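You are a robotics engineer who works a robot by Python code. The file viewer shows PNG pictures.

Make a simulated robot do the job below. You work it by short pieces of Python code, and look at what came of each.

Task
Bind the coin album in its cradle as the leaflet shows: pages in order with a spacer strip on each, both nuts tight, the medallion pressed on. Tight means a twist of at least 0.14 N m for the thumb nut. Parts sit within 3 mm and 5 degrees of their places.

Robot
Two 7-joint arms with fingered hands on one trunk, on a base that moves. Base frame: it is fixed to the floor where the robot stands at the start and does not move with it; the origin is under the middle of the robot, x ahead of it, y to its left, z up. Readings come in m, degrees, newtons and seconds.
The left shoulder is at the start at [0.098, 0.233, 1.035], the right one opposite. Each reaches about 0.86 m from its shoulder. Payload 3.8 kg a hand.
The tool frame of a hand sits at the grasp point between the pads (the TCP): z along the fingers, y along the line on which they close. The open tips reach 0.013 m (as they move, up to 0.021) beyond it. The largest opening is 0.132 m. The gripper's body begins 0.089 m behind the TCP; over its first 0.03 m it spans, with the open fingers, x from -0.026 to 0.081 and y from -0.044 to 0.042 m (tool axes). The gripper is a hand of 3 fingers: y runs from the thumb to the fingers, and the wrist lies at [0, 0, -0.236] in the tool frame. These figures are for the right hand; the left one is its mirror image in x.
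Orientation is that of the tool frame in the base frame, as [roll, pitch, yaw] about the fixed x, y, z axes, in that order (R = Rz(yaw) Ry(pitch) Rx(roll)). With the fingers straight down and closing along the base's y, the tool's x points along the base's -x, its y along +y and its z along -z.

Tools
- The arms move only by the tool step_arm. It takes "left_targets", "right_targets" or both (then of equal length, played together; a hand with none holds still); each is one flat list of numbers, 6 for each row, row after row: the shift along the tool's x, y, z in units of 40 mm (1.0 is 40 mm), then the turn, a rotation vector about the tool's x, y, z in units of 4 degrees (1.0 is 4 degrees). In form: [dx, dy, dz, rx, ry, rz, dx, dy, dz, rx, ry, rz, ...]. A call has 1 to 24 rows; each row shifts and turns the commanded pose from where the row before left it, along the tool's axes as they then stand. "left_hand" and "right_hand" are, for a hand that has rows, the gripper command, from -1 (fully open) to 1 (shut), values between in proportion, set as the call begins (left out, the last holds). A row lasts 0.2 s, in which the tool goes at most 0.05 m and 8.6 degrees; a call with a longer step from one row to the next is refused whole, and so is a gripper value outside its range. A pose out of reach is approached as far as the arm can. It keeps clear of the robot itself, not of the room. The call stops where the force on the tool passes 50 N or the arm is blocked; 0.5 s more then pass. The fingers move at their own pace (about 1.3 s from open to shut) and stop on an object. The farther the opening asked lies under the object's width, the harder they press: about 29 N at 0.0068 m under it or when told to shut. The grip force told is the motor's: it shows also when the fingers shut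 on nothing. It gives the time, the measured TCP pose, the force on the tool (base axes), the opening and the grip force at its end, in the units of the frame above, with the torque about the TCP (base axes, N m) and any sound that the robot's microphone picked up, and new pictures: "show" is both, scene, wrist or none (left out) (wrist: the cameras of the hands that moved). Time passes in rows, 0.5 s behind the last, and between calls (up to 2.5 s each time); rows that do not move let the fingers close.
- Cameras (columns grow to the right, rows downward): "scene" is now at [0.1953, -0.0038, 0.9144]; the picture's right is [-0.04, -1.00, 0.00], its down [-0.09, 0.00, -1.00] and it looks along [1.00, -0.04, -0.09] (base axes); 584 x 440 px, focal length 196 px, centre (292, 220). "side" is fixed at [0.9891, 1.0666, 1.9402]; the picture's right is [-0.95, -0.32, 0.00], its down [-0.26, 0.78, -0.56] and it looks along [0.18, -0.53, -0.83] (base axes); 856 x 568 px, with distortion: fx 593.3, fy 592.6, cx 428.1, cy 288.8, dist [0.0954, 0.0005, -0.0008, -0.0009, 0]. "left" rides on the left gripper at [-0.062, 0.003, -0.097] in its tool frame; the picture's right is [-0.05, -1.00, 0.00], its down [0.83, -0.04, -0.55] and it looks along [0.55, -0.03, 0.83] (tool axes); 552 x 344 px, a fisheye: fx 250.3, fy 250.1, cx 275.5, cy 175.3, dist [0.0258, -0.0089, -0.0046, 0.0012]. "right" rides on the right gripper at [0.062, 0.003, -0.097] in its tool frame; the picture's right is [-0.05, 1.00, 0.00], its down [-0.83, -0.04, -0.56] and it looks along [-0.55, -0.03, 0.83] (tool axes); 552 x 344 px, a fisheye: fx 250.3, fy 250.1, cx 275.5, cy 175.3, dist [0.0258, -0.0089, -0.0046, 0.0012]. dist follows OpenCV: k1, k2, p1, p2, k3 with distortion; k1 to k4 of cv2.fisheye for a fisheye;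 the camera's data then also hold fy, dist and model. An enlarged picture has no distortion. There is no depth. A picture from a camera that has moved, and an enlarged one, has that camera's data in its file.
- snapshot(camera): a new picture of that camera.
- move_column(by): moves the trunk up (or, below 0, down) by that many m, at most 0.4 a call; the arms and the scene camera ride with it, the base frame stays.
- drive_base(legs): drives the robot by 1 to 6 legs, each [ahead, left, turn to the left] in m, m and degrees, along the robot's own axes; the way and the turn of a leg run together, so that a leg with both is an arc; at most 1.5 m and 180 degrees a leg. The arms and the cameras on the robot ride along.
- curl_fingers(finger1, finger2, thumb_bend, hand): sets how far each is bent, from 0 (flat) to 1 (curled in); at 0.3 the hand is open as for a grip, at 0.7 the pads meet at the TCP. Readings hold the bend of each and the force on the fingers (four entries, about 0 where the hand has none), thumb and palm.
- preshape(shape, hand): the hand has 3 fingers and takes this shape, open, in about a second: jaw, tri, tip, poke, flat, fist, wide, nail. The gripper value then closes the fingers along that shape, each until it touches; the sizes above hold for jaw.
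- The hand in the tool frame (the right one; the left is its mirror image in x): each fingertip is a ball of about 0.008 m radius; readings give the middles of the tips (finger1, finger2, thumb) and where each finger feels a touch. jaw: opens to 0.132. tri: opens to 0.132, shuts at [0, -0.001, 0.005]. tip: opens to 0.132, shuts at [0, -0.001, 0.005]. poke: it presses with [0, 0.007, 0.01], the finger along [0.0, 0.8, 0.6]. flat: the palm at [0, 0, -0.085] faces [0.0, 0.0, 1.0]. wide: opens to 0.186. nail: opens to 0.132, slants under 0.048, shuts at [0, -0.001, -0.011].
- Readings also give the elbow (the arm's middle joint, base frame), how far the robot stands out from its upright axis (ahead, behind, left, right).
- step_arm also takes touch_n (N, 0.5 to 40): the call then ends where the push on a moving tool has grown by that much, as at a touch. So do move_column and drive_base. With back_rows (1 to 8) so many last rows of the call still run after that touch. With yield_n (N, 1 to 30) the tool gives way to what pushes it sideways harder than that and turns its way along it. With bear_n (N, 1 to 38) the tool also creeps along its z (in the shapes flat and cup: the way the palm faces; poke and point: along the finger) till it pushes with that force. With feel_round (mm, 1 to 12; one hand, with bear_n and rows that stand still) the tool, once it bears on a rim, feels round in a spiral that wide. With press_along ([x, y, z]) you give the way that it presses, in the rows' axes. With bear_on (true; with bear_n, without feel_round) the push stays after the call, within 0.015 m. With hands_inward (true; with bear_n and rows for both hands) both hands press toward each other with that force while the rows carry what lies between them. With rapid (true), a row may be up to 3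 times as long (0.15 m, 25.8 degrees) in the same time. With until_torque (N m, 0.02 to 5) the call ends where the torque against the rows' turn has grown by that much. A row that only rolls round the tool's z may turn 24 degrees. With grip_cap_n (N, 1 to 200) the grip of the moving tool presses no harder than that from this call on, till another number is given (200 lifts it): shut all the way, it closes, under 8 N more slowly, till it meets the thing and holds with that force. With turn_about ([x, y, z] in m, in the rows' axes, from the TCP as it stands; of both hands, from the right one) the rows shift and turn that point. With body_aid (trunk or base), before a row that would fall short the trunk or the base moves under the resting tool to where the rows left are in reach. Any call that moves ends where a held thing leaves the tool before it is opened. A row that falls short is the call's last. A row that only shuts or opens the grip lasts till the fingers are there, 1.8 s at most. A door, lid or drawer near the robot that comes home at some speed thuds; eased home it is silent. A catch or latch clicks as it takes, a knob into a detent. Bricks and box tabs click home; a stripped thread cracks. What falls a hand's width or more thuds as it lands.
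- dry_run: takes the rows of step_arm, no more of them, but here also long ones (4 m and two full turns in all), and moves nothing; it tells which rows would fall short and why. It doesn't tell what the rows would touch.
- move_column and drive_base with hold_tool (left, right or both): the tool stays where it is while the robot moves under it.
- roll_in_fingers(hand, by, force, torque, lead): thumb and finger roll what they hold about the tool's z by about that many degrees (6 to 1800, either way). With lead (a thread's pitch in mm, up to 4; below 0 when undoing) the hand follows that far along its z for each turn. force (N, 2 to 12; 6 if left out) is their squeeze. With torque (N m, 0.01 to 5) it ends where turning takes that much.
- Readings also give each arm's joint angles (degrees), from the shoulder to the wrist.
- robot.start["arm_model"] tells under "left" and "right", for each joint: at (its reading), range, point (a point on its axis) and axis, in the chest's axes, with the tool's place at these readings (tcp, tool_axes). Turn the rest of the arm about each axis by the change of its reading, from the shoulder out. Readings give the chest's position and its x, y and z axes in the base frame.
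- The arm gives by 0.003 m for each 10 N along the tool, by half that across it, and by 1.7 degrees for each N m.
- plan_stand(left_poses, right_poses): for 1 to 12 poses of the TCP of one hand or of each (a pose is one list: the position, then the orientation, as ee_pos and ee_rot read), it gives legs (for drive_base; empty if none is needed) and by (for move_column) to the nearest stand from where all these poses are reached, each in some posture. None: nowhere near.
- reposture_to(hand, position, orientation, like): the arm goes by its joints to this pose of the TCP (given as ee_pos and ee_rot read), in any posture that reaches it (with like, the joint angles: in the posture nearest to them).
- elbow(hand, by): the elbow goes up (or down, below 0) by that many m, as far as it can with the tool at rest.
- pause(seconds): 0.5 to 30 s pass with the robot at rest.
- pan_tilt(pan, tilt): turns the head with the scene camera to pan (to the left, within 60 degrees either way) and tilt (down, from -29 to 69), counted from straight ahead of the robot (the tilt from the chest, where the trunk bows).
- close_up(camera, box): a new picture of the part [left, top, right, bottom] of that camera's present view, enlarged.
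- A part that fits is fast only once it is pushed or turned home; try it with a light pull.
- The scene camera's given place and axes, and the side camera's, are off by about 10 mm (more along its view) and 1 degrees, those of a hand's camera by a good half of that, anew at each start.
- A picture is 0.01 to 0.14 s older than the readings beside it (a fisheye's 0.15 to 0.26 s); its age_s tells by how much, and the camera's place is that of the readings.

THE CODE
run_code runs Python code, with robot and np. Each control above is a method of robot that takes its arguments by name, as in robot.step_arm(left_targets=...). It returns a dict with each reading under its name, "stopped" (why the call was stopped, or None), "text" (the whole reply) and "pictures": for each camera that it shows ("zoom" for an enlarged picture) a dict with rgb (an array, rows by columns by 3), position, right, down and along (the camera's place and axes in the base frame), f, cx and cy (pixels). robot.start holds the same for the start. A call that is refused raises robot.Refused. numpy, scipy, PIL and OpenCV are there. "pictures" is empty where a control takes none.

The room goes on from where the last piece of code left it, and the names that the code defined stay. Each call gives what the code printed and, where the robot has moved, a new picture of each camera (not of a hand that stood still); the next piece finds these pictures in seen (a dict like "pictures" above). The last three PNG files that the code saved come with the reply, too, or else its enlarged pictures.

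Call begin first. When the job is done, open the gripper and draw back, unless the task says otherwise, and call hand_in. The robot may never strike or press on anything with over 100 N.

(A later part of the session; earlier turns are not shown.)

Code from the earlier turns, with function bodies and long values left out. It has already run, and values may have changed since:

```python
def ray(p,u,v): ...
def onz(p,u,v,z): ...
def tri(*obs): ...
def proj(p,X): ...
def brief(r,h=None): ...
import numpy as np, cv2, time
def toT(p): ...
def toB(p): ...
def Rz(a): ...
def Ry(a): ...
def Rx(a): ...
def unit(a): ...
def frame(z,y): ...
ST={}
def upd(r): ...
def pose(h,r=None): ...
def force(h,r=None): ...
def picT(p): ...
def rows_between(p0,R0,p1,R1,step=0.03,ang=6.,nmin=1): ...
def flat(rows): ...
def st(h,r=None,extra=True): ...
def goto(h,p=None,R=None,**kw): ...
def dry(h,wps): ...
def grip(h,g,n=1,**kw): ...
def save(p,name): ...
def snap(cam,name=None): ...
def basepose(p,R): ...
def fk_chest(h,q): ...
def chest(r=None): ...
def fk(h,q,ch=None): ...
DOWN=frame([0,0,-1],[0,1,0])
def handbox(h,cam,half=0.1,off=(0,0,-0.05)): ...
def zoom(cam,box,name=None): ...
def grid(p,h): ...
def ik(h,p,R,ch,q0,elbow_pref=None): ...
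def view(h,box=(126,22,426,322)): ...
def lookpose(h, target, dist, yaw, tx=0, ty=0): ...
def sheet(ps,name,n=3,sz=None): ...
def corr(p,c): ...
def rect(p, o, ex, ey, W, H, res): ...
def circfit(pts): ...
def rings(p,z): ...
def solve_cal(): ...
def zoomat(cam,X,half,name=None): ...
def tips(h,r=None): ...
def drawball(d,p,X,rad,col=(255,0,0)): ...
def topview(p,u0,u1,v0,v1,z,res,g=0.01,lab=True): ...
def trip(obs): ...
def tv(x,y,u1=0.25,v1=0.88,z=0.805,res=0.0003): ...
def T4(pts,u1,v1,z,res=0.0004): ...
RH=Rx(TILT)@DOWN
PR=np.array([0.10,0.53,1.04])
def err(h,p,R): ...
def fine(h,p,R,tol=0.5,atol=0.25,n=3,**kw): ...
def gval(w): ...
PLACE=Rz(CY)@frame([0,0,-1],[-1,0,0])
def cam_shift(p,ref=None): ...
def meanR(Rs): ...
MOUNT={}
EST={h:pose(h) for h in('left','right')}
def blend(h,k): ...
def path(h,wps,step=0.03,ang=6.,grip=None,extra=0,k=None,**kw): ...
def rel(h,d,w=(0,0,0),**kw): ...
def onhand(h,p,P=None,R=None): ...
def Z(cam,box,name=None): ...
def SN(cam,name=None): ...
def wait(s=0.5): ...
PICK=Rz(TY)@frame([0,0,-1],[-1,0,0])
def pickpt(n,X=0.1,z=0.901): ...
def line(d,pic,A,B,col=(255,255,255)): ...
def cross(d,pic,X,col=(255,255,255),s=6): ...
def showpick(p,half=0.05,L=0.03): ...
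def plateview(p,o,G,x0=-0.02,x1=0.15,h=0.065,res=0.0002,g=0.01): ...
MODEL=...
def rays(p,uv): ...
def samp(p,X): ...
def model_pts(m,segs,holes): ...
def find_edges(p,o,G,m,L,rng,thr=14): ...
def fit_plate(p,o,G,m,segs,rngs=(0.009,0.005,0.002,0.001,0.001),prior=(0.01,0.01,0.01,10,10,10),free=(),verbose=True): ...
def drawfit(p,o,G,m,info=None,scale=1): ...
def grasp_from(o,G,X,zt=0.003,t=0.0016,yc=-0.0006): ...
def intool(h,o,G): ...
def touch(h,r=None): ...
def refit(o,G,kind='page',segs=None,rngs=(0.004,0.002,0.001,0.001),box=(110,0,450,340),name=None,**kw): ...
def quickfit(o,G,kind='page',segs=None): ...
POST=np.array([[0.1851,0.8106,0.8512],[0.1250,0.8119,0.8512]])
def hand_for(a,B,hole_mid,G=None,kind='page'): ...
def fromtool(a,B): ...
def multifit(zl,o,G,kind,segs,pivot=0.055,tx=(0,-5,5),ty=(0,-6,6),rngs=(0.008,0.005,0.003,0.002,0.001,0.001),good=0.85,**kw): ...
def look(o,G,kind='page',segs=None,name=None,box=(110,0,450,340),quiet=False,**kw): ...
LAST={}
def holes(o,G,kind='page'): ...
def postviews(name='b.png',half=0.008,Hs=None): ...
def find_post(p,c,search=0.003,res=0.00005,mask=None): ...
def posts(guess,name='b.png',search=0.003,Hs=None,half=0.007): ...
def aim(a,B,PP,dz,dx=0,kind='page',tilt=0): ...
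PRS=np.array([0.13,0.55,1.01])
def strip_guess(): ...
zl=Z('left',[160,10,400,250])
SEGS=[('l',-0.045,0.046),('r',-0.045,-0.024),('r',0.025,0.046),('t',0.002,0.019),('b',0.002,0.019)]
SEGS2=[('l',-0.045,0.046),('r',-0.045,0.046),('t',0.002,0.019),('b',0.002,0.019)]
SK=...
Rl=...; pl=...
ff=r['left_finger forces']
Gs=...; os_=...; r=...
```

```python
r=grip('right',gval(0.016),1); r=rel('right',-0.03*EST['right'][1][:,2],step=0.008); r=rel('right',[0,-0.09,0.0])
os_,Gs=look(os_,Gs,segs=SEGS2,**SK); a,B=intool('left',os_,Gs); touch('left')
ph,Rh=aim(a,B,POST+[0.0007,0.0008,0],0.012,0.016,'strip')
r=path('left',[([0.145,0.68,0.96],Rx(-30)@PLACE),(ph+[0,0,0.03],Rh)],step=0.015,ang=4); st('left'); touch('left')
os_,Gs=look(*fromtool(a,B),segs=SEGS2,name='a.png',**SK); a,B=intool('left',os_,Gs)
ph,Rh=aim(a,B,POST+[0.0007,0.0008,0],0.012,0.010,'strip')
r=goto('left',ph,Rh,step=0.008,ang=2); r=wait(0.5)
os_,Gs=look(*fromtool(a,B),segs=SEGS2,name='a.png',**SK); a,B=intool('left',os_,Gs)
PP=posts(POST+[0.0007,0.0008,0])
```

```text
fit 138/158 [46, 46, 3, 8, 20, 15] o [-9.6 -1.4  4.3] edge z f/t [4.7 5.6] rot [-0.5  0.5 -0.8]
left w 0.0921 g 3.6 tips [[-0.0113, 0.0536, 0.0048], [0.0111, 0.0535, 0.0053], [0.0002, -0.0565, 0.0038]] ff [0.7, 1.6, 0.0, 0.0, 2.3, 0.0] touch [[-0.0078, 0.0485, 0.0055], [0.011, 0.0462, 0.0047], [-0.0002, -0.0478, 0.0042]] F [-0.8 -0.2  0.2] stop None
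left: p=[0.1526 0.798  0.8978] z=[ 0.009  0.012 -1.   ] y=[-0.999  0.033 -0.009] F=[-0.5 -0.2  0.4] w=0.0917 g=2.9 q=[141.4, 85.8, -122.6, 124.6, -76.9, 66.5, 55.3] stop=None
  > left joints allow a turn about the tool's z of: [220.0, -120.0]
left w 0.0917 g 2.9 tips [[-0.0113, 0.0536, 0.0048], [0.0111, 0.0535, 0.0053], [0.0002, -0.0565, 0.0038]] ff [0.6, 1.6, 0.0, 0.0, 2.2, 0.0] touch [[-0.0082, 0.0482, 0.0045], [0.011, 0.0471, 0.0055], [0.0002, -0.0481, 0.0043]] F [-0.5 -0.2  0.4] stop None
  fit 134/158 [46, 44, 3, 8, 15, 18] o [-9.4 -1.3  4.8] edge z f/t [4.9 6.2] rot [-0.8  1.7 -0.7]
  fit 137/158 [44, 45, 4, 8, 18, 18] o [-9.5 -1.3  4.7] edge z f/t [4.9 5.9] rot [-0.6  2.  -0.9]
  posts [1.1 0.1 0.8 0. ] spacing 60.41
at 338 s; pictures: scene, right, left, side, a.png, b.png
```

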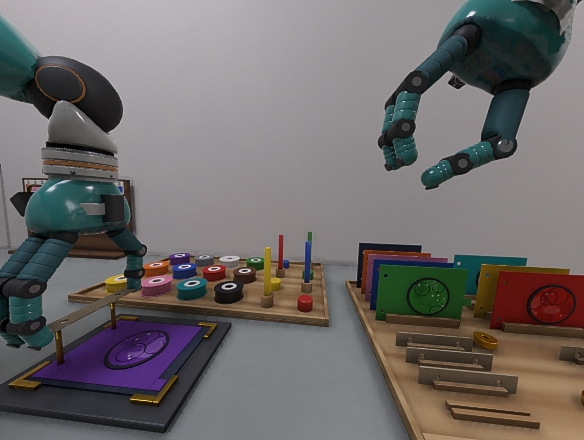

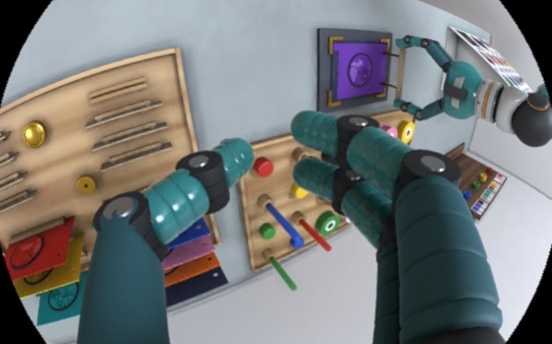

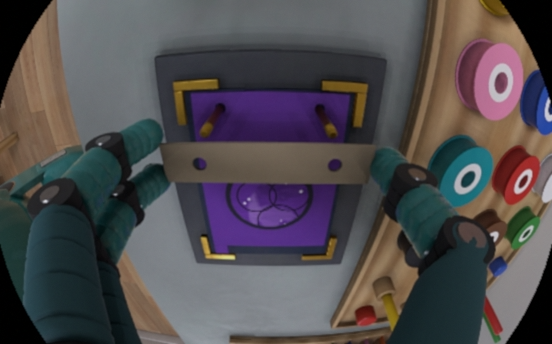

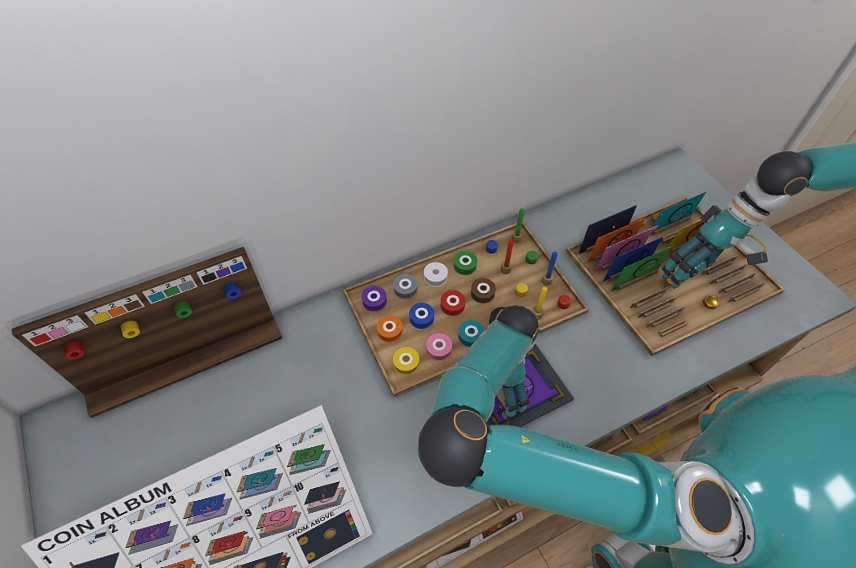

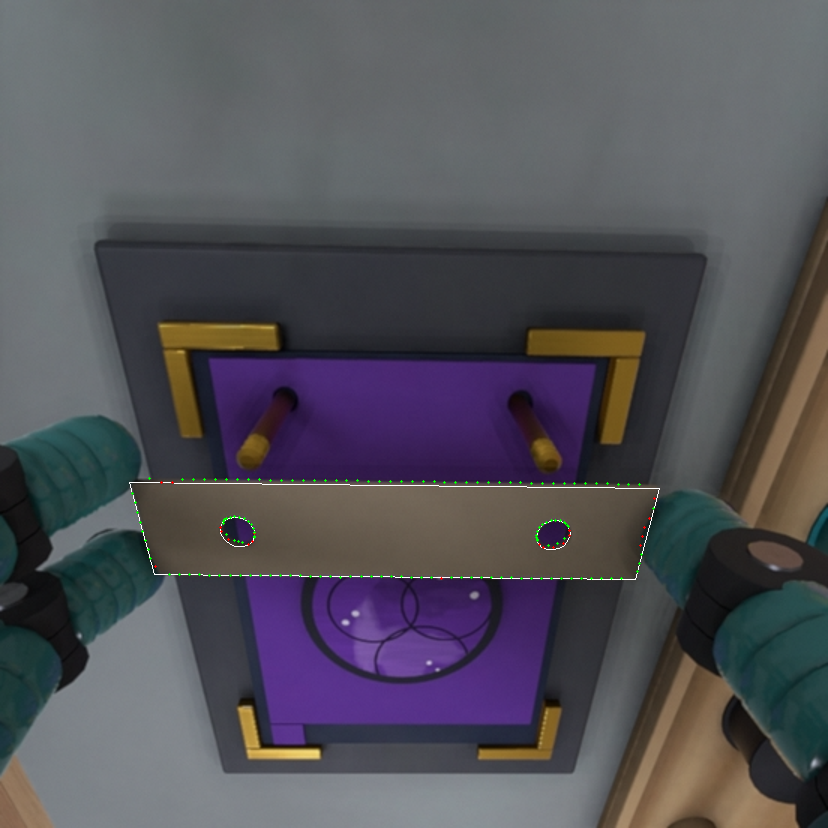

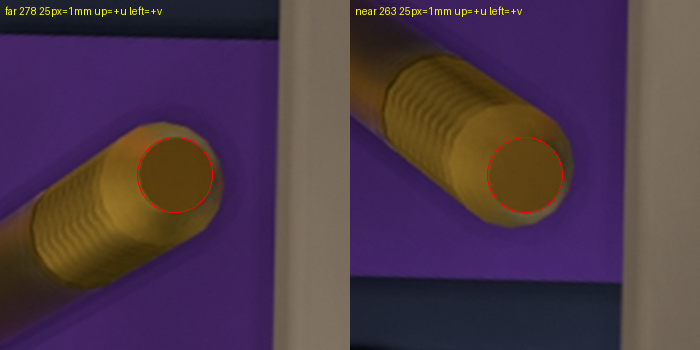

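```python
def rescale(PP):
    P,R=EST['left']; c=P+R@MOUNT['left'][0]; return c+(PP-c)*0.06/np.linalg.norm(PP[0]-PP[1])
PP=rescale(PP); print((PP-POST)*1000)
ph,Rh=aim(a,B,PP,0.0042,0,'strip'); r=path('left',[(ph+[0,0,0.004],Rh),(ph,Rh)],step=0.005,ang=2,k=0); r=wait(0.5)
os_,Gs=look(*fromtool(a,B),segs=SEGS2,name='a.png',**SK); a,B=intool('left',os_,Gs); H=holes(os_,Gs,'strip'); print((H-PP)*1000)
PP2=posts(PP,search=0.0015,Hs=H); print((PP2-PP)*1000)
```

```text
[[0.9124 0.4111 0.7213]
 [1.0243 0.3029 0.7213]]
  fit 136/158 [45, 45, 4, 8, 16, 18] o [-9.5 -1.3  4.7] edge z f/t [4.9 5.9] rot [-0.6  2.1 -0.9]
[[-0.0111  0.0065  4.2043]
 [-0.0107  0.0229  4.2106]]
  posts [0.36 1.26 1.02 1.05] spacing 59.45
[[-0.55  0.85  0.  ]
 [ 0.    0.75  0.  ]]
at 340 s; pictures: scene, left, side, a.png, b.png
```

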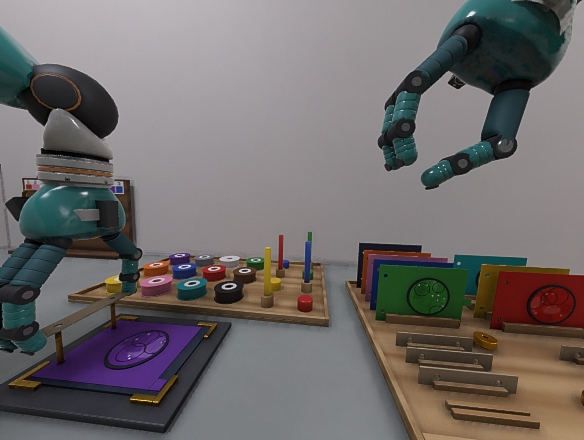

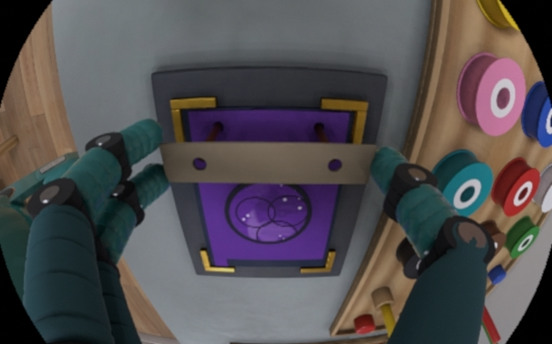

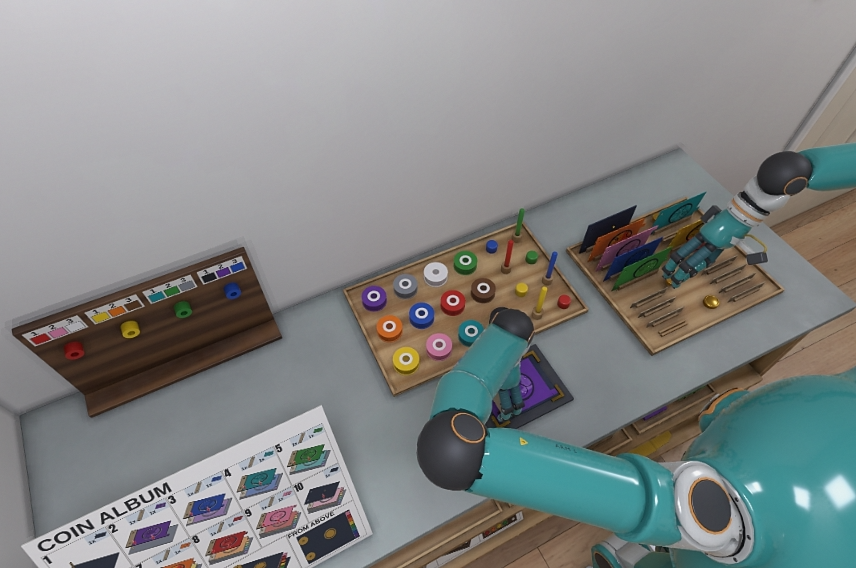

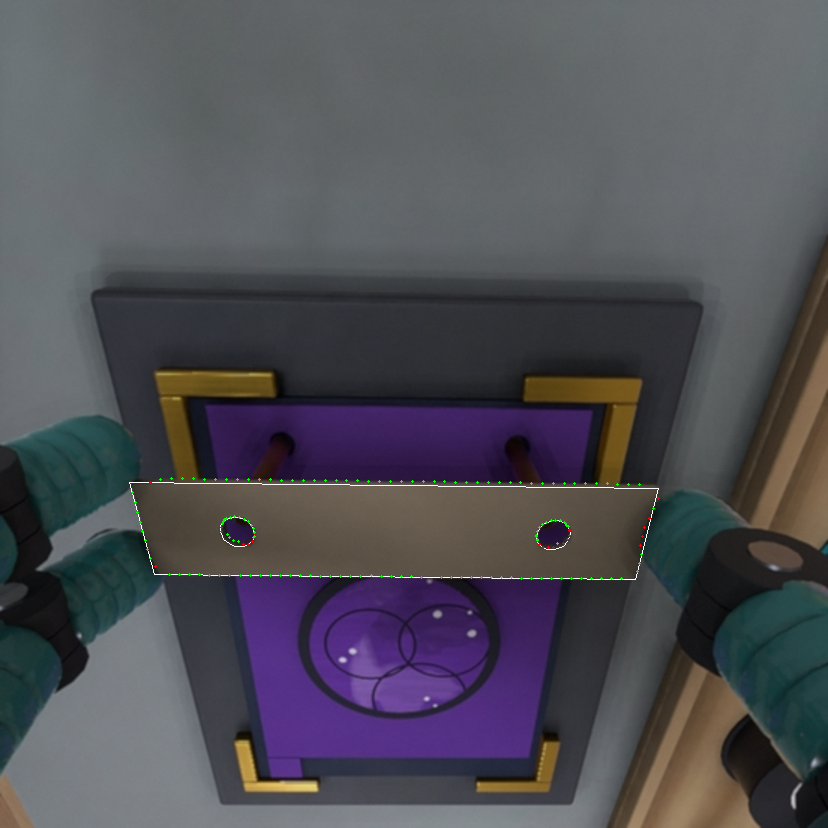

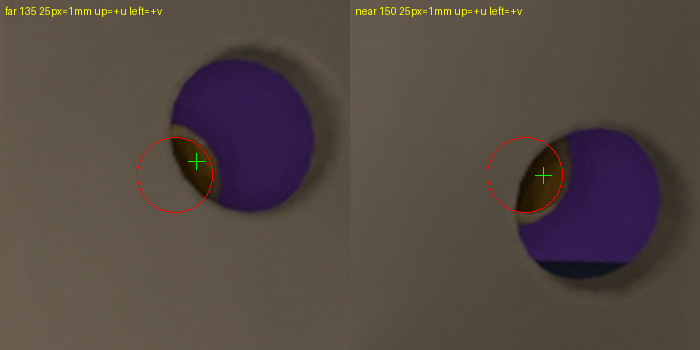

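```python
PP2=rescale(PP2); print((PP2-PP)*1000); PP=PP2
ph,Rh=aim(a,B,PP,0.0035,0,'strip'); r=goto('left',ph,Rh,k=0)
ph,Rh=aim(a,B,PP,-0.004,0,'strip'); r=goto('left',ph,Rh,step=0.0015,k=0,touch_n=2); st('left'); touch('left')
os_,Gs=look(*fromtool(a,B),segs=SEGS2,name='a.png',**SK); H=holes(os_,Gs,'strip'); print((H-PP)*1000)
PP2=posts(PP,search=0.002,Hs=H); print((rescale(PP2)-H)*1000)
```

```text
[[-0.3108  0.3542 -0.9125]
 [-0.3125  0.2644 -0.9125]]
left: p=[0.155  0.8112 0.8523] z=[ 0.017  0.038 -0.999] y=[-0.999  0.034 -0.016] F=[ 0.5 -0.2 -0.9] w=0.0917 g=3.5 q=[134.1, 85.1, -122.5, 124.6, -84.2, 62.8, 57.4] stop=None
  > left joints allow a turn about the tool's z of: [230.0, -110.0]
left w 0.0917 g 3.5 tips [[-0.0113, 0.0536, 0.0048], [0.0111, 0.0535, 0.0053], [0.0002, -0.0565, 0.0038]] ff [0.6, 1.6, 0.0, 0.0, 2.3, 0.1] touch [[-0.0083, 0.0481, 0.0046], [0.0103, 0.0471, 0.0049], [0.0006, -0.0487, 0.0039]] F [ 0.5 -0.2 -0.9] stop None
  fit 130/158 [43, 46, 6, 4, 17, 14] o [-9.4 -1.2  4.9] edge z f/t [5. 6.] rot [-0.5  2.3 -0.9]
[[-0.066  -0.0202 -4.0741]
 [-0.067  -0.0772 -4.1234]]
  posts [-0.5   2.77  1.26  2.57] spacing 58.35
[[-0.3182  0.5474  1.525 ]
 [-0.3166  0.6355  1.5743]]
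at 341 s; pictures: scene, left, side, a.png, b.png
```

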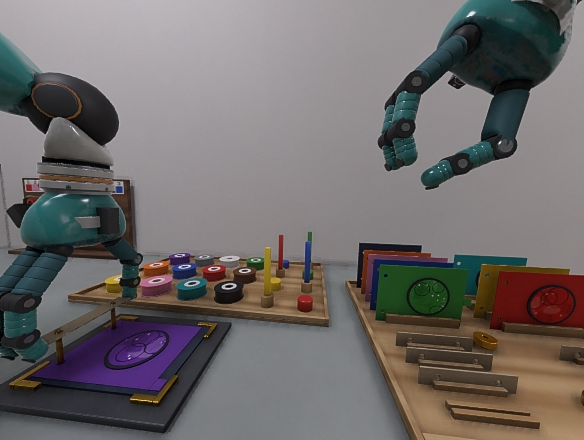

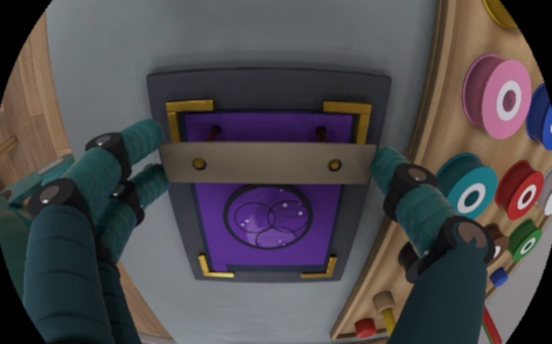

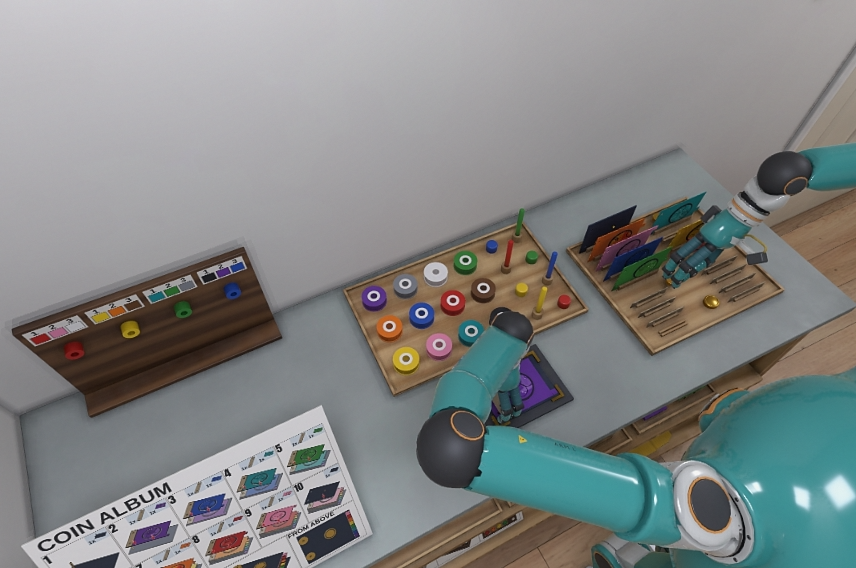

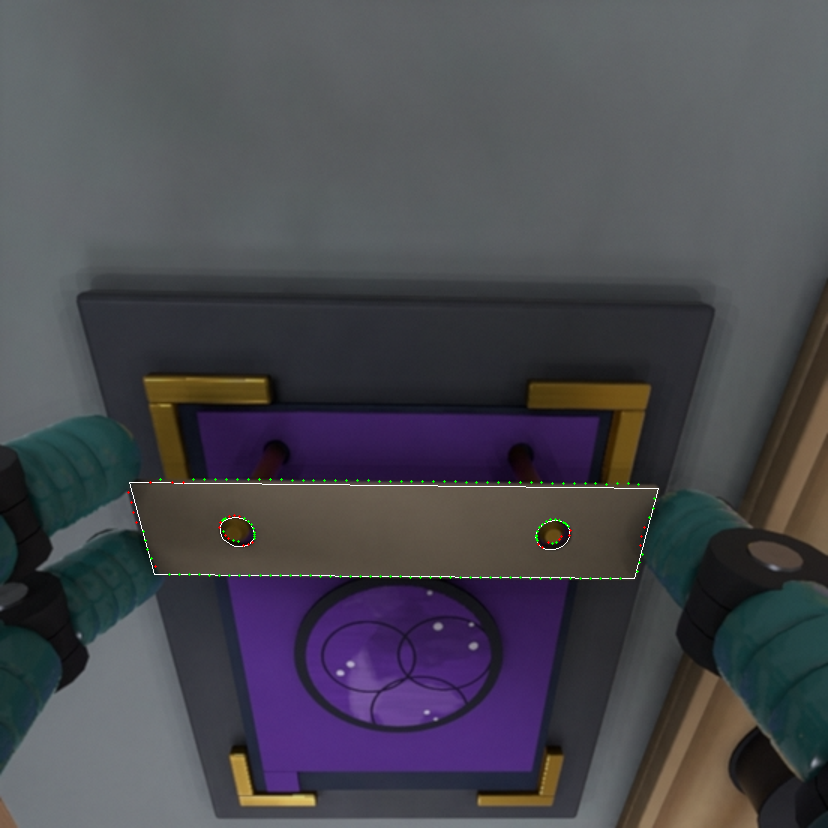

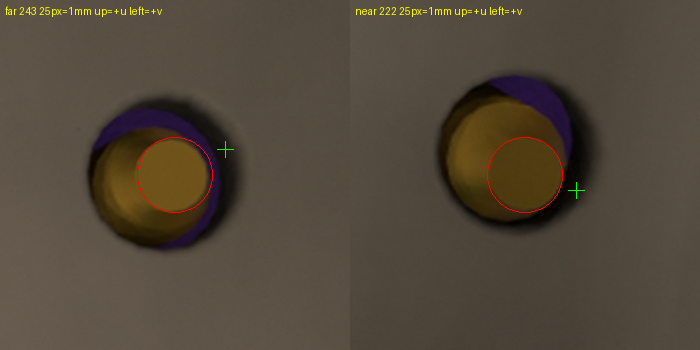

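```python
print(EST['left'][0],pose('left')[0])
r=rel('left',[-0.0003,0.0004,-0.005],step=0.002,k=0,touch_n=2); st('left'); touch('left')
r=rel('left',[0,0,0.829-EST['left'][0][2]],step=0.003,k=0,touch_n=2); st('left'); touch('left')
os_,Gs=look(*fromtool(a,B),segs=SEGS2,name='a.png',**SK)
r=grip('left',gval(0.112),2)
r=rel('left',[0,0,0.035],step=0.01); r=goto('left',[0.155,0.79,0.90],PLACE); r=wait(0.5)
z=Z('left',[170,0,390,220],'a.png')
z=zoomat('scene',[0.155,0.80,0.82],0.045,'b.png')
```

```text
[0.1542 0.8123 0.8514] [0.155  0.8112 0.8523]
left: p=[0.1528 0.8115 0.8471] z=[ 0.015  0.038 -0.999] y=[-0.999  0.034 -0.014] F=[0.1 0.4 0.4] w=0.0917 g=3.0 q=[133.3, 84.8, -122.7, 124.7, -85.0, 62.1, 57.9] stop=None
  > left joints allow a turn about the tool's z of: [230.0, -110.0]
left w 0.0917 g 3.0 tips [[-0.0113, 0.0536, 0.0048], [0.0111, 0.0535, 0.0053], [0.0002, -0.0565, 0.0038]] ff [0.6, 1.6, 0.0, 0.0, 2.3, 0.0] touch [[-0.0078, 0.0483, 0.0051], [0.0106, 0.0464, 0.0047], [0.0004, -0.048, 0.0041]] F [0.1 0.4 0.4] stop None
left: p=[0.1541 0.8124 0.83  ] z=[ 0.015  0.038 -0.999] y=[-0.999  0.034 -0.014] F=[-0.4 -0.2 -0.2] w=0.0917 g=3.0 q=[130.7, 83.5, -123.0, 124.2, -87.3, 59.8, 59.0] stop=None
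  > left joints allow a turn about the tool's z of: [230.0, -110.0]
left w 0.0917 g 3.0 tips [[-0.0113, 0.0536, 0.0048], [0.0111, 0.0535, 0.0053], [0.0002, -0.0565, 0.0038]] ff [0.6, 1.6, 0.0, 0.0, 2.2, 0.0] touch [[-0.0081, 0.0476, 0.0054], [0.0111, 0.0471, 0.006], [-0.0004, -0.0478, 0.0032]] F [-0.4 -0.2 -0.2] stop None
  fit 130/158 [46, 41, 5, 8, 16, 14] o [-9.5 -1.3  4.8] edge z f/t [4.8 6. ] rot [-0.7  2.4 -0.8]
at 348 s; pictures: scene, left, side, a.png, b.png
```

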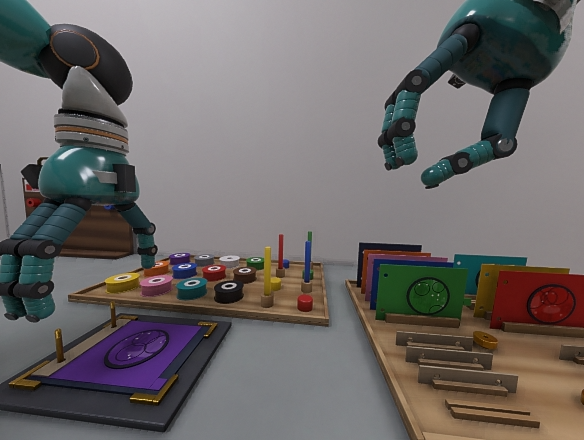

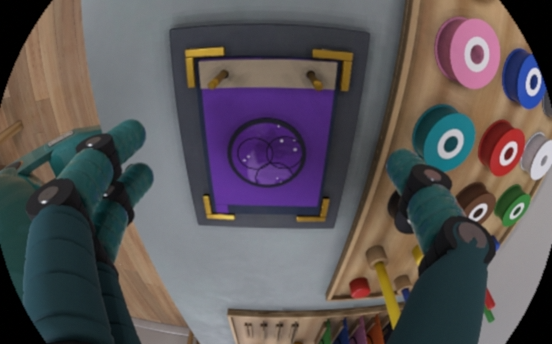

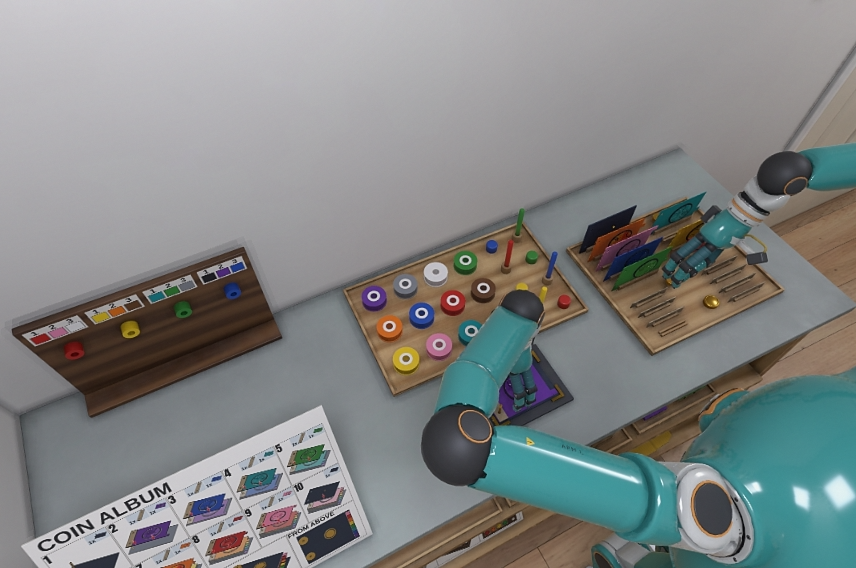

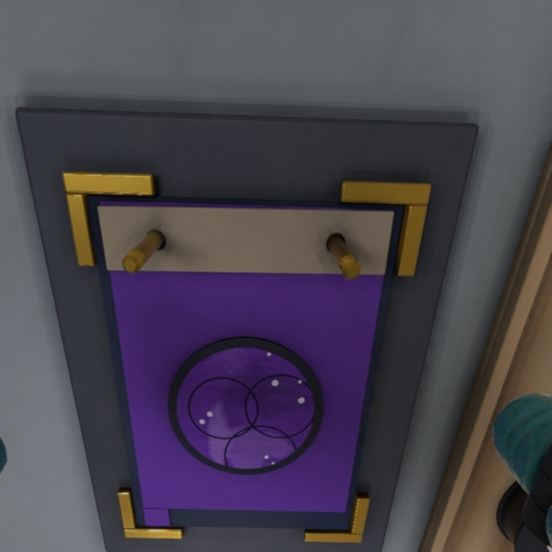

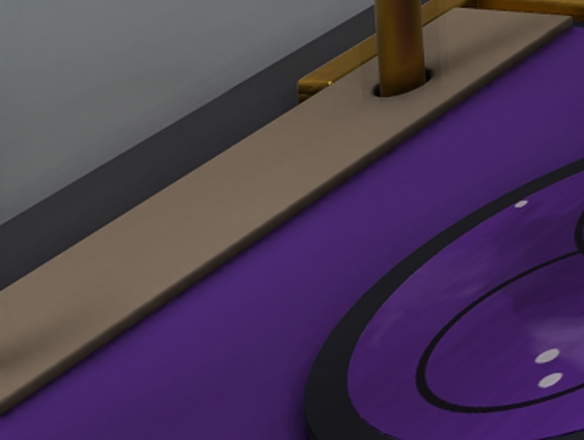

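```python
class Halt(Exception): pass
def need(c,msg):
    if not c: raise Halt(msg)
def ok(r): need(not r['stopped'],'stopped: %s'%r['stopped']); return r
XR=0.106; XL=0.061
def held(h,lo=1.0):
    ff=ST['r'][h+'_finger forces']; return ff[4]>lo and ff[0]+ff[1]>lo
def pick_page(n,ztop=0.9005,X=None,dz=0.0):
    X=X or XR; p=pickpt(n,X,ztop+dz)
    ok(path('right',[([0.2,max(0.3,p[1]),1.02],Rz(50)@DOWN),(p+[0,0,0.05],PICK)],grip=gval(0.011)))
    ok(goto('right',p+[0,0,0.018],PICK,step=0.01,k=0.4)); blend('right',0.2)
    im1,_=showpick(pickpt(n,X,ztop),0.045,0.024)
    ok(goto('right',p+[0,0,0.010],PICK,step=0.006,grip=gval(0.008),k=0.2))
    ok(goto('right',p,PICK,step=0.004,touch_n=3,k=0)); touch('right')
    grip('right',1,2,grip_cap_n=14); touch('right'); need(held('right',5),'no grip')
    ok(rel('right',[0,0,0.02],step=0.005)); im2,_=showpick(pickpt(n,X,ztop+0.02),0.045,0.024); LAST['pick']=[im1,im2]
    need(ST['r'].get('right_touch') and abs(ST['r']['right_touch'][2][1])<0.004,'touch odd')
    ok(goto('right',pickpt(n,X,ztop+0.118),PICK,step=0.015))
    ok(path('right',[([0.2,max(0.27,p[1]),1.04],Rz(70)@DOWN),([0.13,0.42,1.04],Rz(20)@DOWN),(PR,RH)],step=0.02,ang=5)); touch('right')
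SEGP=[('l',-0.044,0.045),('t',0.004,0.078),('b',0.004,0.125),('r',-0.045,0.025)]
SEGH=[('l',-0.044,0.045),('t',0.004,0.044),('b',0.004,0.034),('b',0.104,0.125),('r',-0.045,0.025)]
SEGA=[('l',-0.044,0.045),('t',0.004,0.044),('b',0.004,0.034),('t',0.086,0.125),('b',0.104,0.125),('r',-0.03,0.045)]
def approach_page(kind='page',X=None,xl=None,segs=None,zt=0.0052):
    X=X or XR; xl=xl or XL; m=MODEL[kind]; sP,sH=segs or (SEGP,SEGH)
    P,R=EST['right']; G=np.stack([R[:,0],-R[:,2],R[:,1]],1)@Rx(4); o=P+R@[-X,0.001,0.005]-(m['H']/2-0.006)*G[:,1]
    pl,Rl=grasp_from(o,G,xl,zt,m['t'],-0.0003)
    ok(path('left',[([0.145,0.74,1.04],Rz(45)@DOWN@Rx(-25)),(pl-0.06*Rl[:,2],Rl)],grip=gval(m['H']+0.024))); wait(0.5)
    o,G=look(o,G,kind,sP,box=(150,0,400,250),name='a.png'); need(LAST['n']>0.7,'fit')
    pl,Rl=grasp_from(o,G,xl,zt,m['t'],-0.0003); ok(goto('left',pl-0.02*Rl[:,2],Rl,step=0.012,k=0)); wait(0.5)
    o,G=look(o,G,kind,sH,name='a.png',good=0.8); need(LAST['n']>0.7,'fit')
    for i in range(3):
        pl,Rl=grasp_from(o,G,xl,zt,m['t'],-0.0003); ok(goto('left',pl,Rl,step=0.006,k=0,grip=gval(m['H']+0.008) if i==1 else None,extra=1 if i==1 else 0))
        o,G=look(o,G,kind,sH,name='a.png',good=0.8); need(LAST['n']>0.7,'fit')
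        pl,Rl=grasp_from(o,G,xl,zt,m['t'],-0.0003); e=EST['left'][0]-pl
        if i>=1 and np.linalg.norm(e)<0.0008: break
    return o,G
pick_page('blue'); o2,G2=approach_page(); sheet(LAST['pick'],'b.png',2)
```

```text
right w 0.0073 g 0.0 tips [[0.0121, 0.0117, 0.0055], [-0.0113, 0.0102, 0.005], [0.0001, -0.0135, 0.0037]] ff [0.0, 0.1, 0.1, 0.0, 0.0, 0.1] touch None F [-0.   0.4 -0.6] stop None
right w 0.0 g 14.0 tips [[0.0117, 0.0071, 0.0049], [-0.0117, 0.0068, 0.0046], [-0.0008, -0.0066, 0.003]] ff [5.7, 5.6, 0.0, 0.0, 11.3, 0.1] touch [[0.011, 0.0006, 0.0052], [-0.0128, 0.0018, 0.0044], [0.0003, -0.0016, 0.0045]] F [0.8 0.8 0.2] stop None
right w 0.0 g 14.1 tips [[0.0111, 0.0068, 0.0054], [-0.0124, 0.0061, 0.0055], [-0.0008, -0.0066, 0.003]] ff [6.3, 6.5, 0.0, 0.1, 12.7, 0.0] touch [[0.0119, 0.0008, 0.0039], [-0.0107, 0.0014, 0.004], [-0.0009, -0.0013, 0.0044]] F [-0.4 -0.2  0.1] stop None
  fit 223/226 [45, 35, 37, 61, 24, 21] o [-61.8  -0.9  66.2] edge z f/t [68.1 65.4] rot [1.6 0.2 0.1]
  fit 160/174 [44, 23, 20, 26, 23, 24] o [-61.6  -1.4  25.7] edge z f/t [26.  26.1] rot [-0.   0.4  0. ]
  fit 158/174 [43, 27, 20, 26, 20, 22] o [-61.1  -0.1   5.2] edge z f/t [6.5 6.6] rot [-0.  -0.5 -0.6]
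  fit 158/174 [45, 25, 20, 26, 24, 18] o [-60.5   0.2   1.8] edge z f/t [2.7 3.2] rot [-0.3 -0.3 -0. ]
  fit 158/174 [44, 24, 20, 26, 23, 21] o [-60.4   0.1   2.6] edge z f/t [3.3 3.6] rot [-0.2 -0.1  0.1]
at 375 s; pictures: scene, right, left, side, a.png, b.png
```

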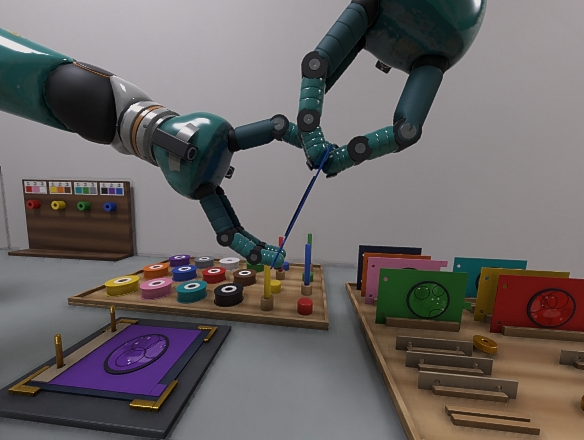

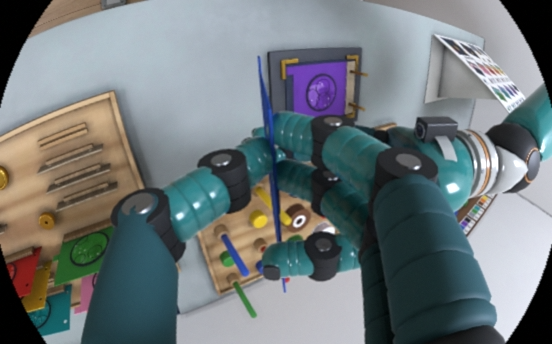

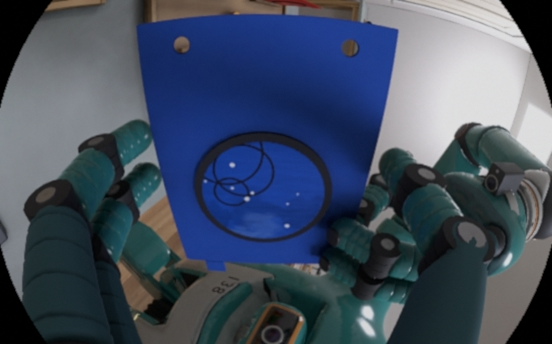

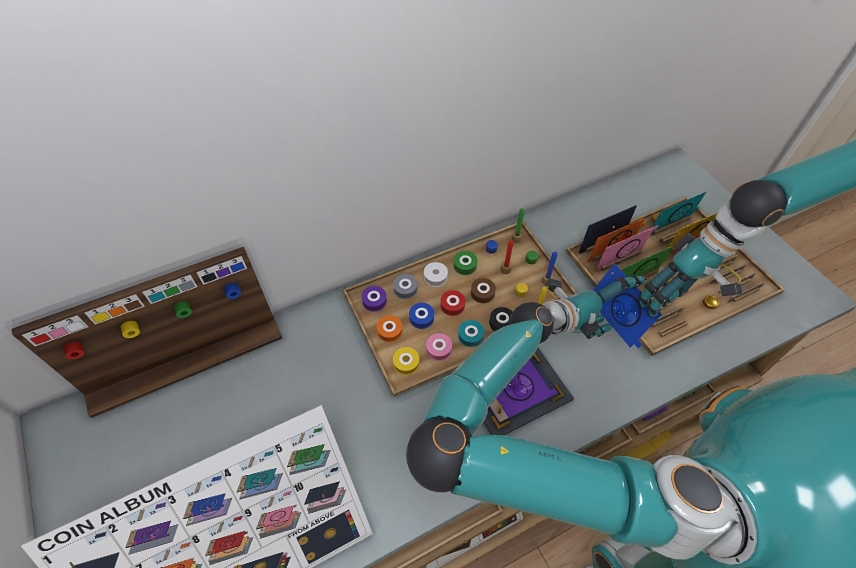

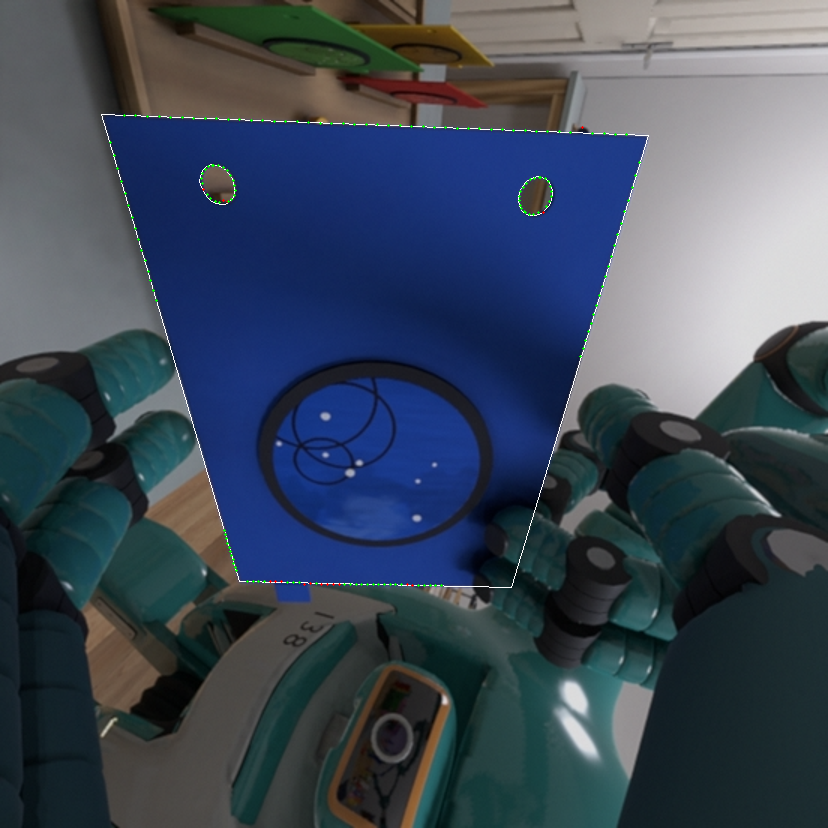

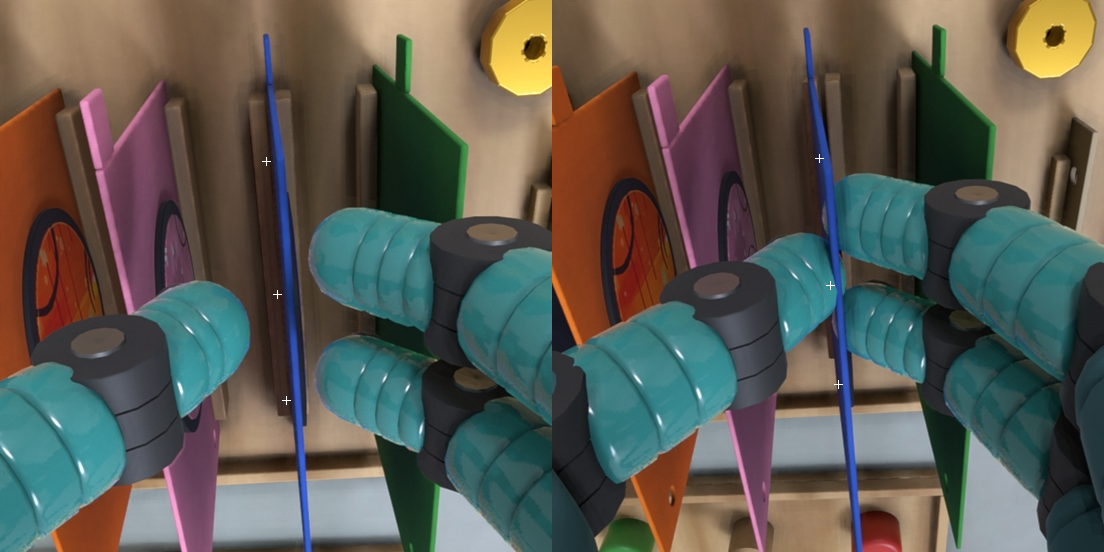

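```python
def edgez(o,G,kind):
    a,B=intool('left',o,G); m=MODEL[kind]; X=-a[0]
    return np.array([(a+B@[X,s*m['H']/2,-m['t']/2])[2]*1000 for s in(-1,1)])
def take(o,G,kind,xl,segs,zt=0.0052,cap=3,lo=-2.5,**kw):
    m=MODEL[kind]; kw=dict(kw); kw.setdefault('good',0.8)
    for i in range(4):
        wait(0.5); o,G=look(o,G,kind,segs,name='a.png',**kw); need(LAST['n']>0.65,'fit')
        pl,Rl=grasp_from(o,G,xl,zt,m['t'],-0.0003); e=EST['left'][1].T@(EST['left'][0]-pl); ez=edgez(o,G,kind)
        if abs(e[0])<0.0008 and abs(e[1])<0.0009 and np.abs(ez-zt*1000).max()<0.8: break
        ok(goto('left',pl,Rl,k=0))
    need(np.abs(ez-zt*1000).max()<1.6,'not aligned')
    grip('left',gval(m['H']+0.0038),1); r=grip('left',1,1,grip_cap_n=cap); touch('left')
    o,G=look(o,G,kind,segs,name='a.png',**kw); ez=edgez(o,G,kind); ff=r['left_finger forces']
    need(ff[4]>1 and ff[0]+ff[1]>1 and ez.max()<7 and ez.min()>lo,'left grip doubtful')
    grip('right',gval(0.007),1); wait(1); touch('left'); o,G=look(o,G,kind,segs,name='a.png',**kw); ez=edgez(o,G,kind)
    need(held('left',1.2) and ez.max()<7.3 and ez.min()>lo-1.5,'left grip doubtful 2')
    grip('right',gval(0.016),1); ok(rel('right',-0.03*EST['right'][1][:,2],step=0.008)); ok(rel('right',[0,-0.09,0.0]))
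    return o,G
o2,G2=take(o2,G2,'page',XL,SEGH)
o2,G2=look(o2,G2,name='a.png'); touch('left')
```

```text
fit 161/174 [44, 25, 20, 26, 22, 24] o [-60.6  -0.6   4.2] edge z f/t [4.8 5. ] rot [-0.1  0.2  0.2]
left w 0.0916 g 3.4 tips [[-0.0116, 0.0542, 0.0042], [0.0119, 0.0539, 0.0047], [-0.0002, -0.0553, 0.004]] ff [1.7, 1.4, 0.1, 0.0, 2.6, 0.1] touch [[-0.0111, 0.0469, 0.003], [0.0123, 0.0482, 0.0028], [0.0002, -0.049, 0.0038]] F [-0.5 -0.8  0.1] stop None
  fit 162/174 [44, 27, 20, 26, 21, 24] o [-61.   -2.6   3.3] edge z f/t [3.3 5. ] rot [-1.  -0.1  0.9]
left w 0.0918 g 2.7 tips [[-0.0116, 0.0542, 0.0042], [0.0119, 0.0539, 0.0047], [-0.0002, -0.0553, 0.004]] ff [1.7, 1.1, 0.0, 0.0, 2.9, 0.0] touch [[-0.011, 0.0474, 0.0037], [0.0117, 0.047, 0.0025], [0.0, -0.0481, 0.004]] F [-0.1  1.1 -0.2] stop None
  fit 159/174 [44, 25, 20, 26, 24, 20] o [-60.9  -2.8   4.2] edge z f/t [2.7 5. ] rot [-1.4  1.1  0.8]
  fit 179/197 [44, 25, 40, 26, 23, 21] o [-60.9  -2.8   4.1] edge z f/t [2.8 4.9] rot [-1.3  1.   0.9]
left w 0.0917 g 2.9 tips [[-0.0116, 0.0542, 0.0042], [0.0119, 0.0539, 0.0047], [-0.0002, -0.0553, 0.004]] ff [1.7, 1.1, 0.1, 0.0, 2.8, 0.0] touch [[-0.0117, 0.0471, 0.004], [0.0116, 0.0468, 0.0032], [0.0008, -0.0489, 0.0035]] F [-0.4  1.1 -0.3] stop None
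at 383 s; pictures: scene, right, left, side, a.png
```

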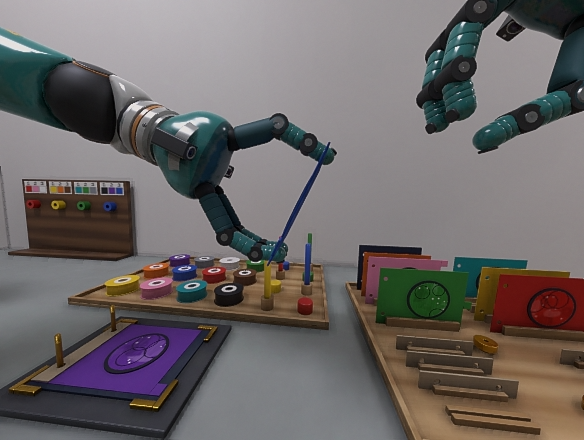

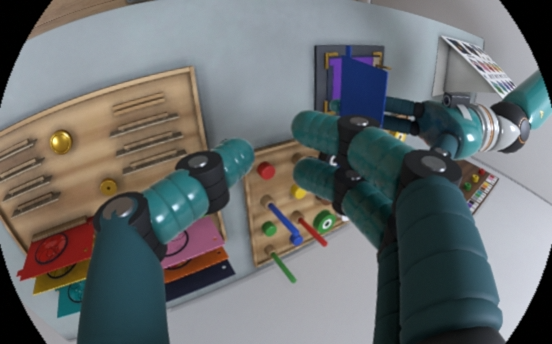

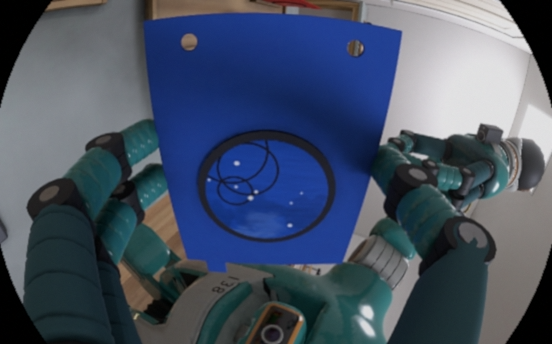

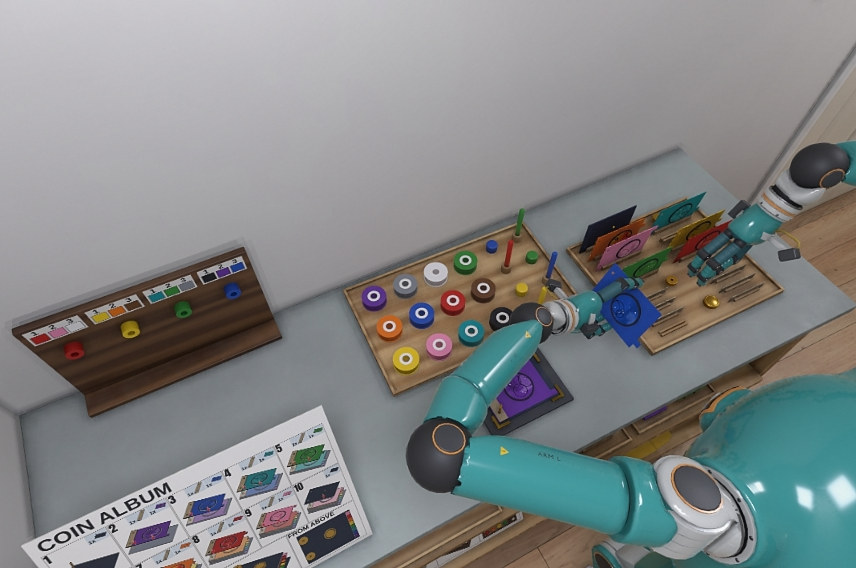

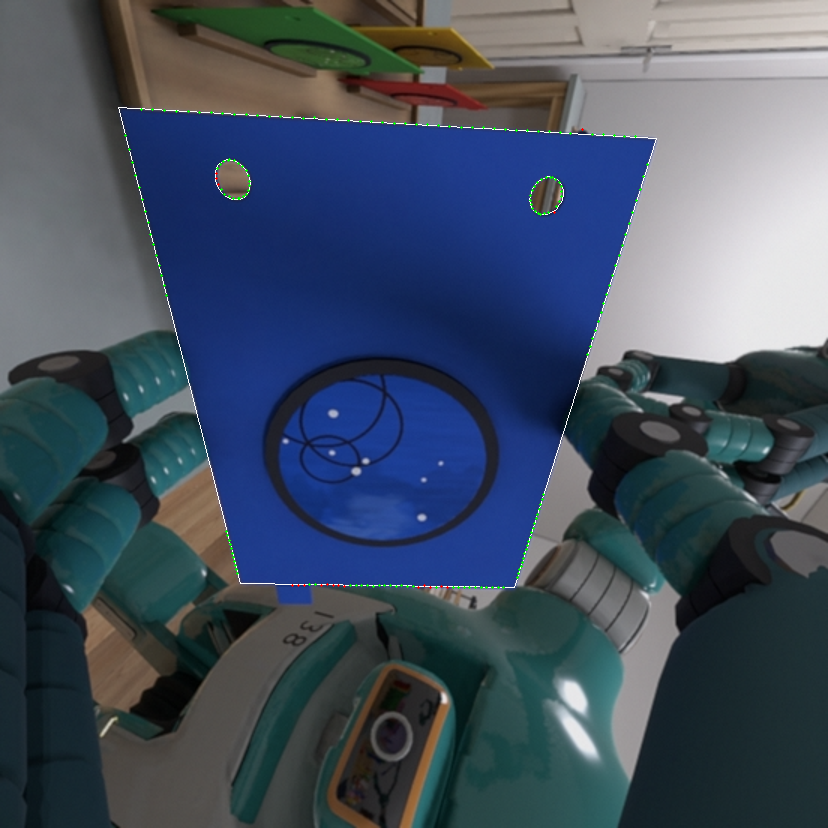

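```python
PG0=POST+[0.0007,0.0007,0]
def carry(o,G,kind,segs,**kw):
    a,B=intool('left',o,G); dx=0.010 if kind=='strip' else 0
    ph,Rh=aim(a,B,PG0,0.012,dx,kind)
    mid=([0.145,0.68,0.96],Rx(-30)@PLACE) if kind=='strip' else ([0.15,0.66,0.99],Rz(45)@DOWN@Rx(-30))
    ok(path('left',[mid,(ph+[0,0,0.03],Rh)],step=0.015,ang=4)); touch('left'); need(held('left',1),'lost')
    o,G=look(*fromtool(a,B),kind,segs,name='a.png',**kw); need(LAST['n']>0.65,'fit'); a,B=intool('left',o,G)
    ph,Rh=aim(a,B,PG0,0.012 if kind=='strip' else 0.008,dx,kind); ok(goto('left',ph,Rh,step=0.008,ang=2,k=0.3)); wait(0.5)
    o,G=look(*fromtool(a,B),kind,segs,name='a.png',**kw); need(LAST['n']>0.65,'fit'); a,B=intool('left',o,G)
    PP=PG0
    if kind=='strip':
        PP=posts(PG0); need(abs(np.linalg.norm(PP[0]-PP[1])-0.06)<0.0012,'posts'); PP=rescale(PP)
    t=MODEL[kind]['t']
    for i in range(3):
        ph,Rh=aim(a,B,PP,t+0.0025,0,kind)
        ok(path('left',[(ph+[0,0,0.004],Rh),(ph,Rh)] if (i==0 and kind=='strip') else [(ph,Rh)],step=0.005,ang=2,k=0)); wait(0.5)
        o,G=look(*fromtool(a,B),kind,segs,name='a.png',**kw); need(LAST['n']>0.65,'fit'); a,B=intool('left',o,G); H=holes(o,G,kind)
        P2=posts(PP,search=0.002 if kind=='strip' else 0.0025,Hs=H); need(abs(np.linalg.norm(P2[0]-P2[1])-0.06)<0.0012,'posts')
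        PP=rescale(P2); e=(H-PP)*1000; print('  holes - posts',np.round(e.ravel(),2))
        if np.abs(e[:,:2]).max()<0.55: break
    need(np.abs(e[:,:2]).max()<1.0,'not over the posts')
    return a,B,PP
a,B,PP=carry(o2,G2,'page',SEGA)
```

```text
left w 0.0917 g 3.1 tips [[-0.0117, 0.053, 0.005], [0.0119, 0.0539, 0.0047], [-0.0002, -0.0553, 0.004]] ff [1.5, 1.1, 0.0, 0.0, 2.6, 0.0] touch [[-0.0107, 0.0474, 0.0032], [0.0124, 0.0469, 0.0033], [-0.0001, -0.0493, 0.0041]] F [-0.8 -0.3  0.4] stop None
  fit 179/197 [45, 33, 40, 26, 22, 13] o [-60.9  -2.8   2.4] edge z f/t [2.9 4.9] rot [-1.2 -0.6  0.9]
  fit 176/197 [37, 32, 40, 26, 22, 19] o [-60.9  -2.8   2.5] edge z f/t [2.9 4.9] rot [-1.2 -0.6  0.9]
  fit 168/197 [36, 33, 40, 26, 19, 14] o [-60.9  -2.7   2.4] edge z f/t [2.9 4.9] rot [-1.2 -0.6  0.9]
  posts [ 0.5  -0.1   0.05  0.05] spacing 60.57
  holes - posts [0.37 0.74 3.29 0.36 0.59 3.2 ]
  fit 179/197 [40, 34, 40, 26, 19, 20] o [-60.9  -2.8   2.4] edge z f/t [2.9 4.9] rot [-1.2 -0.6  0.9]
  posts [0.62 0.48 0.88 0.71] spacing 59.85
  holes - posts [-0.46 -0.5   4.31 -0.46 -0.61  4.34]
  fit 174/197 [36, 33, 40, 26, 21, 18] o [-60.9  -2.8   2.4] edge z f/t [2.9 4.9] rot [-1.2 -0.6  0.9]
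  posts [-0.26  0.16 -0.09 -0.05] spacing 59.94
  holes - posts [0.92 0.34 4.19 0.93 0.79 4.2 ]
at 397 s; pictures: scene, left, side, a.png, b.png
```

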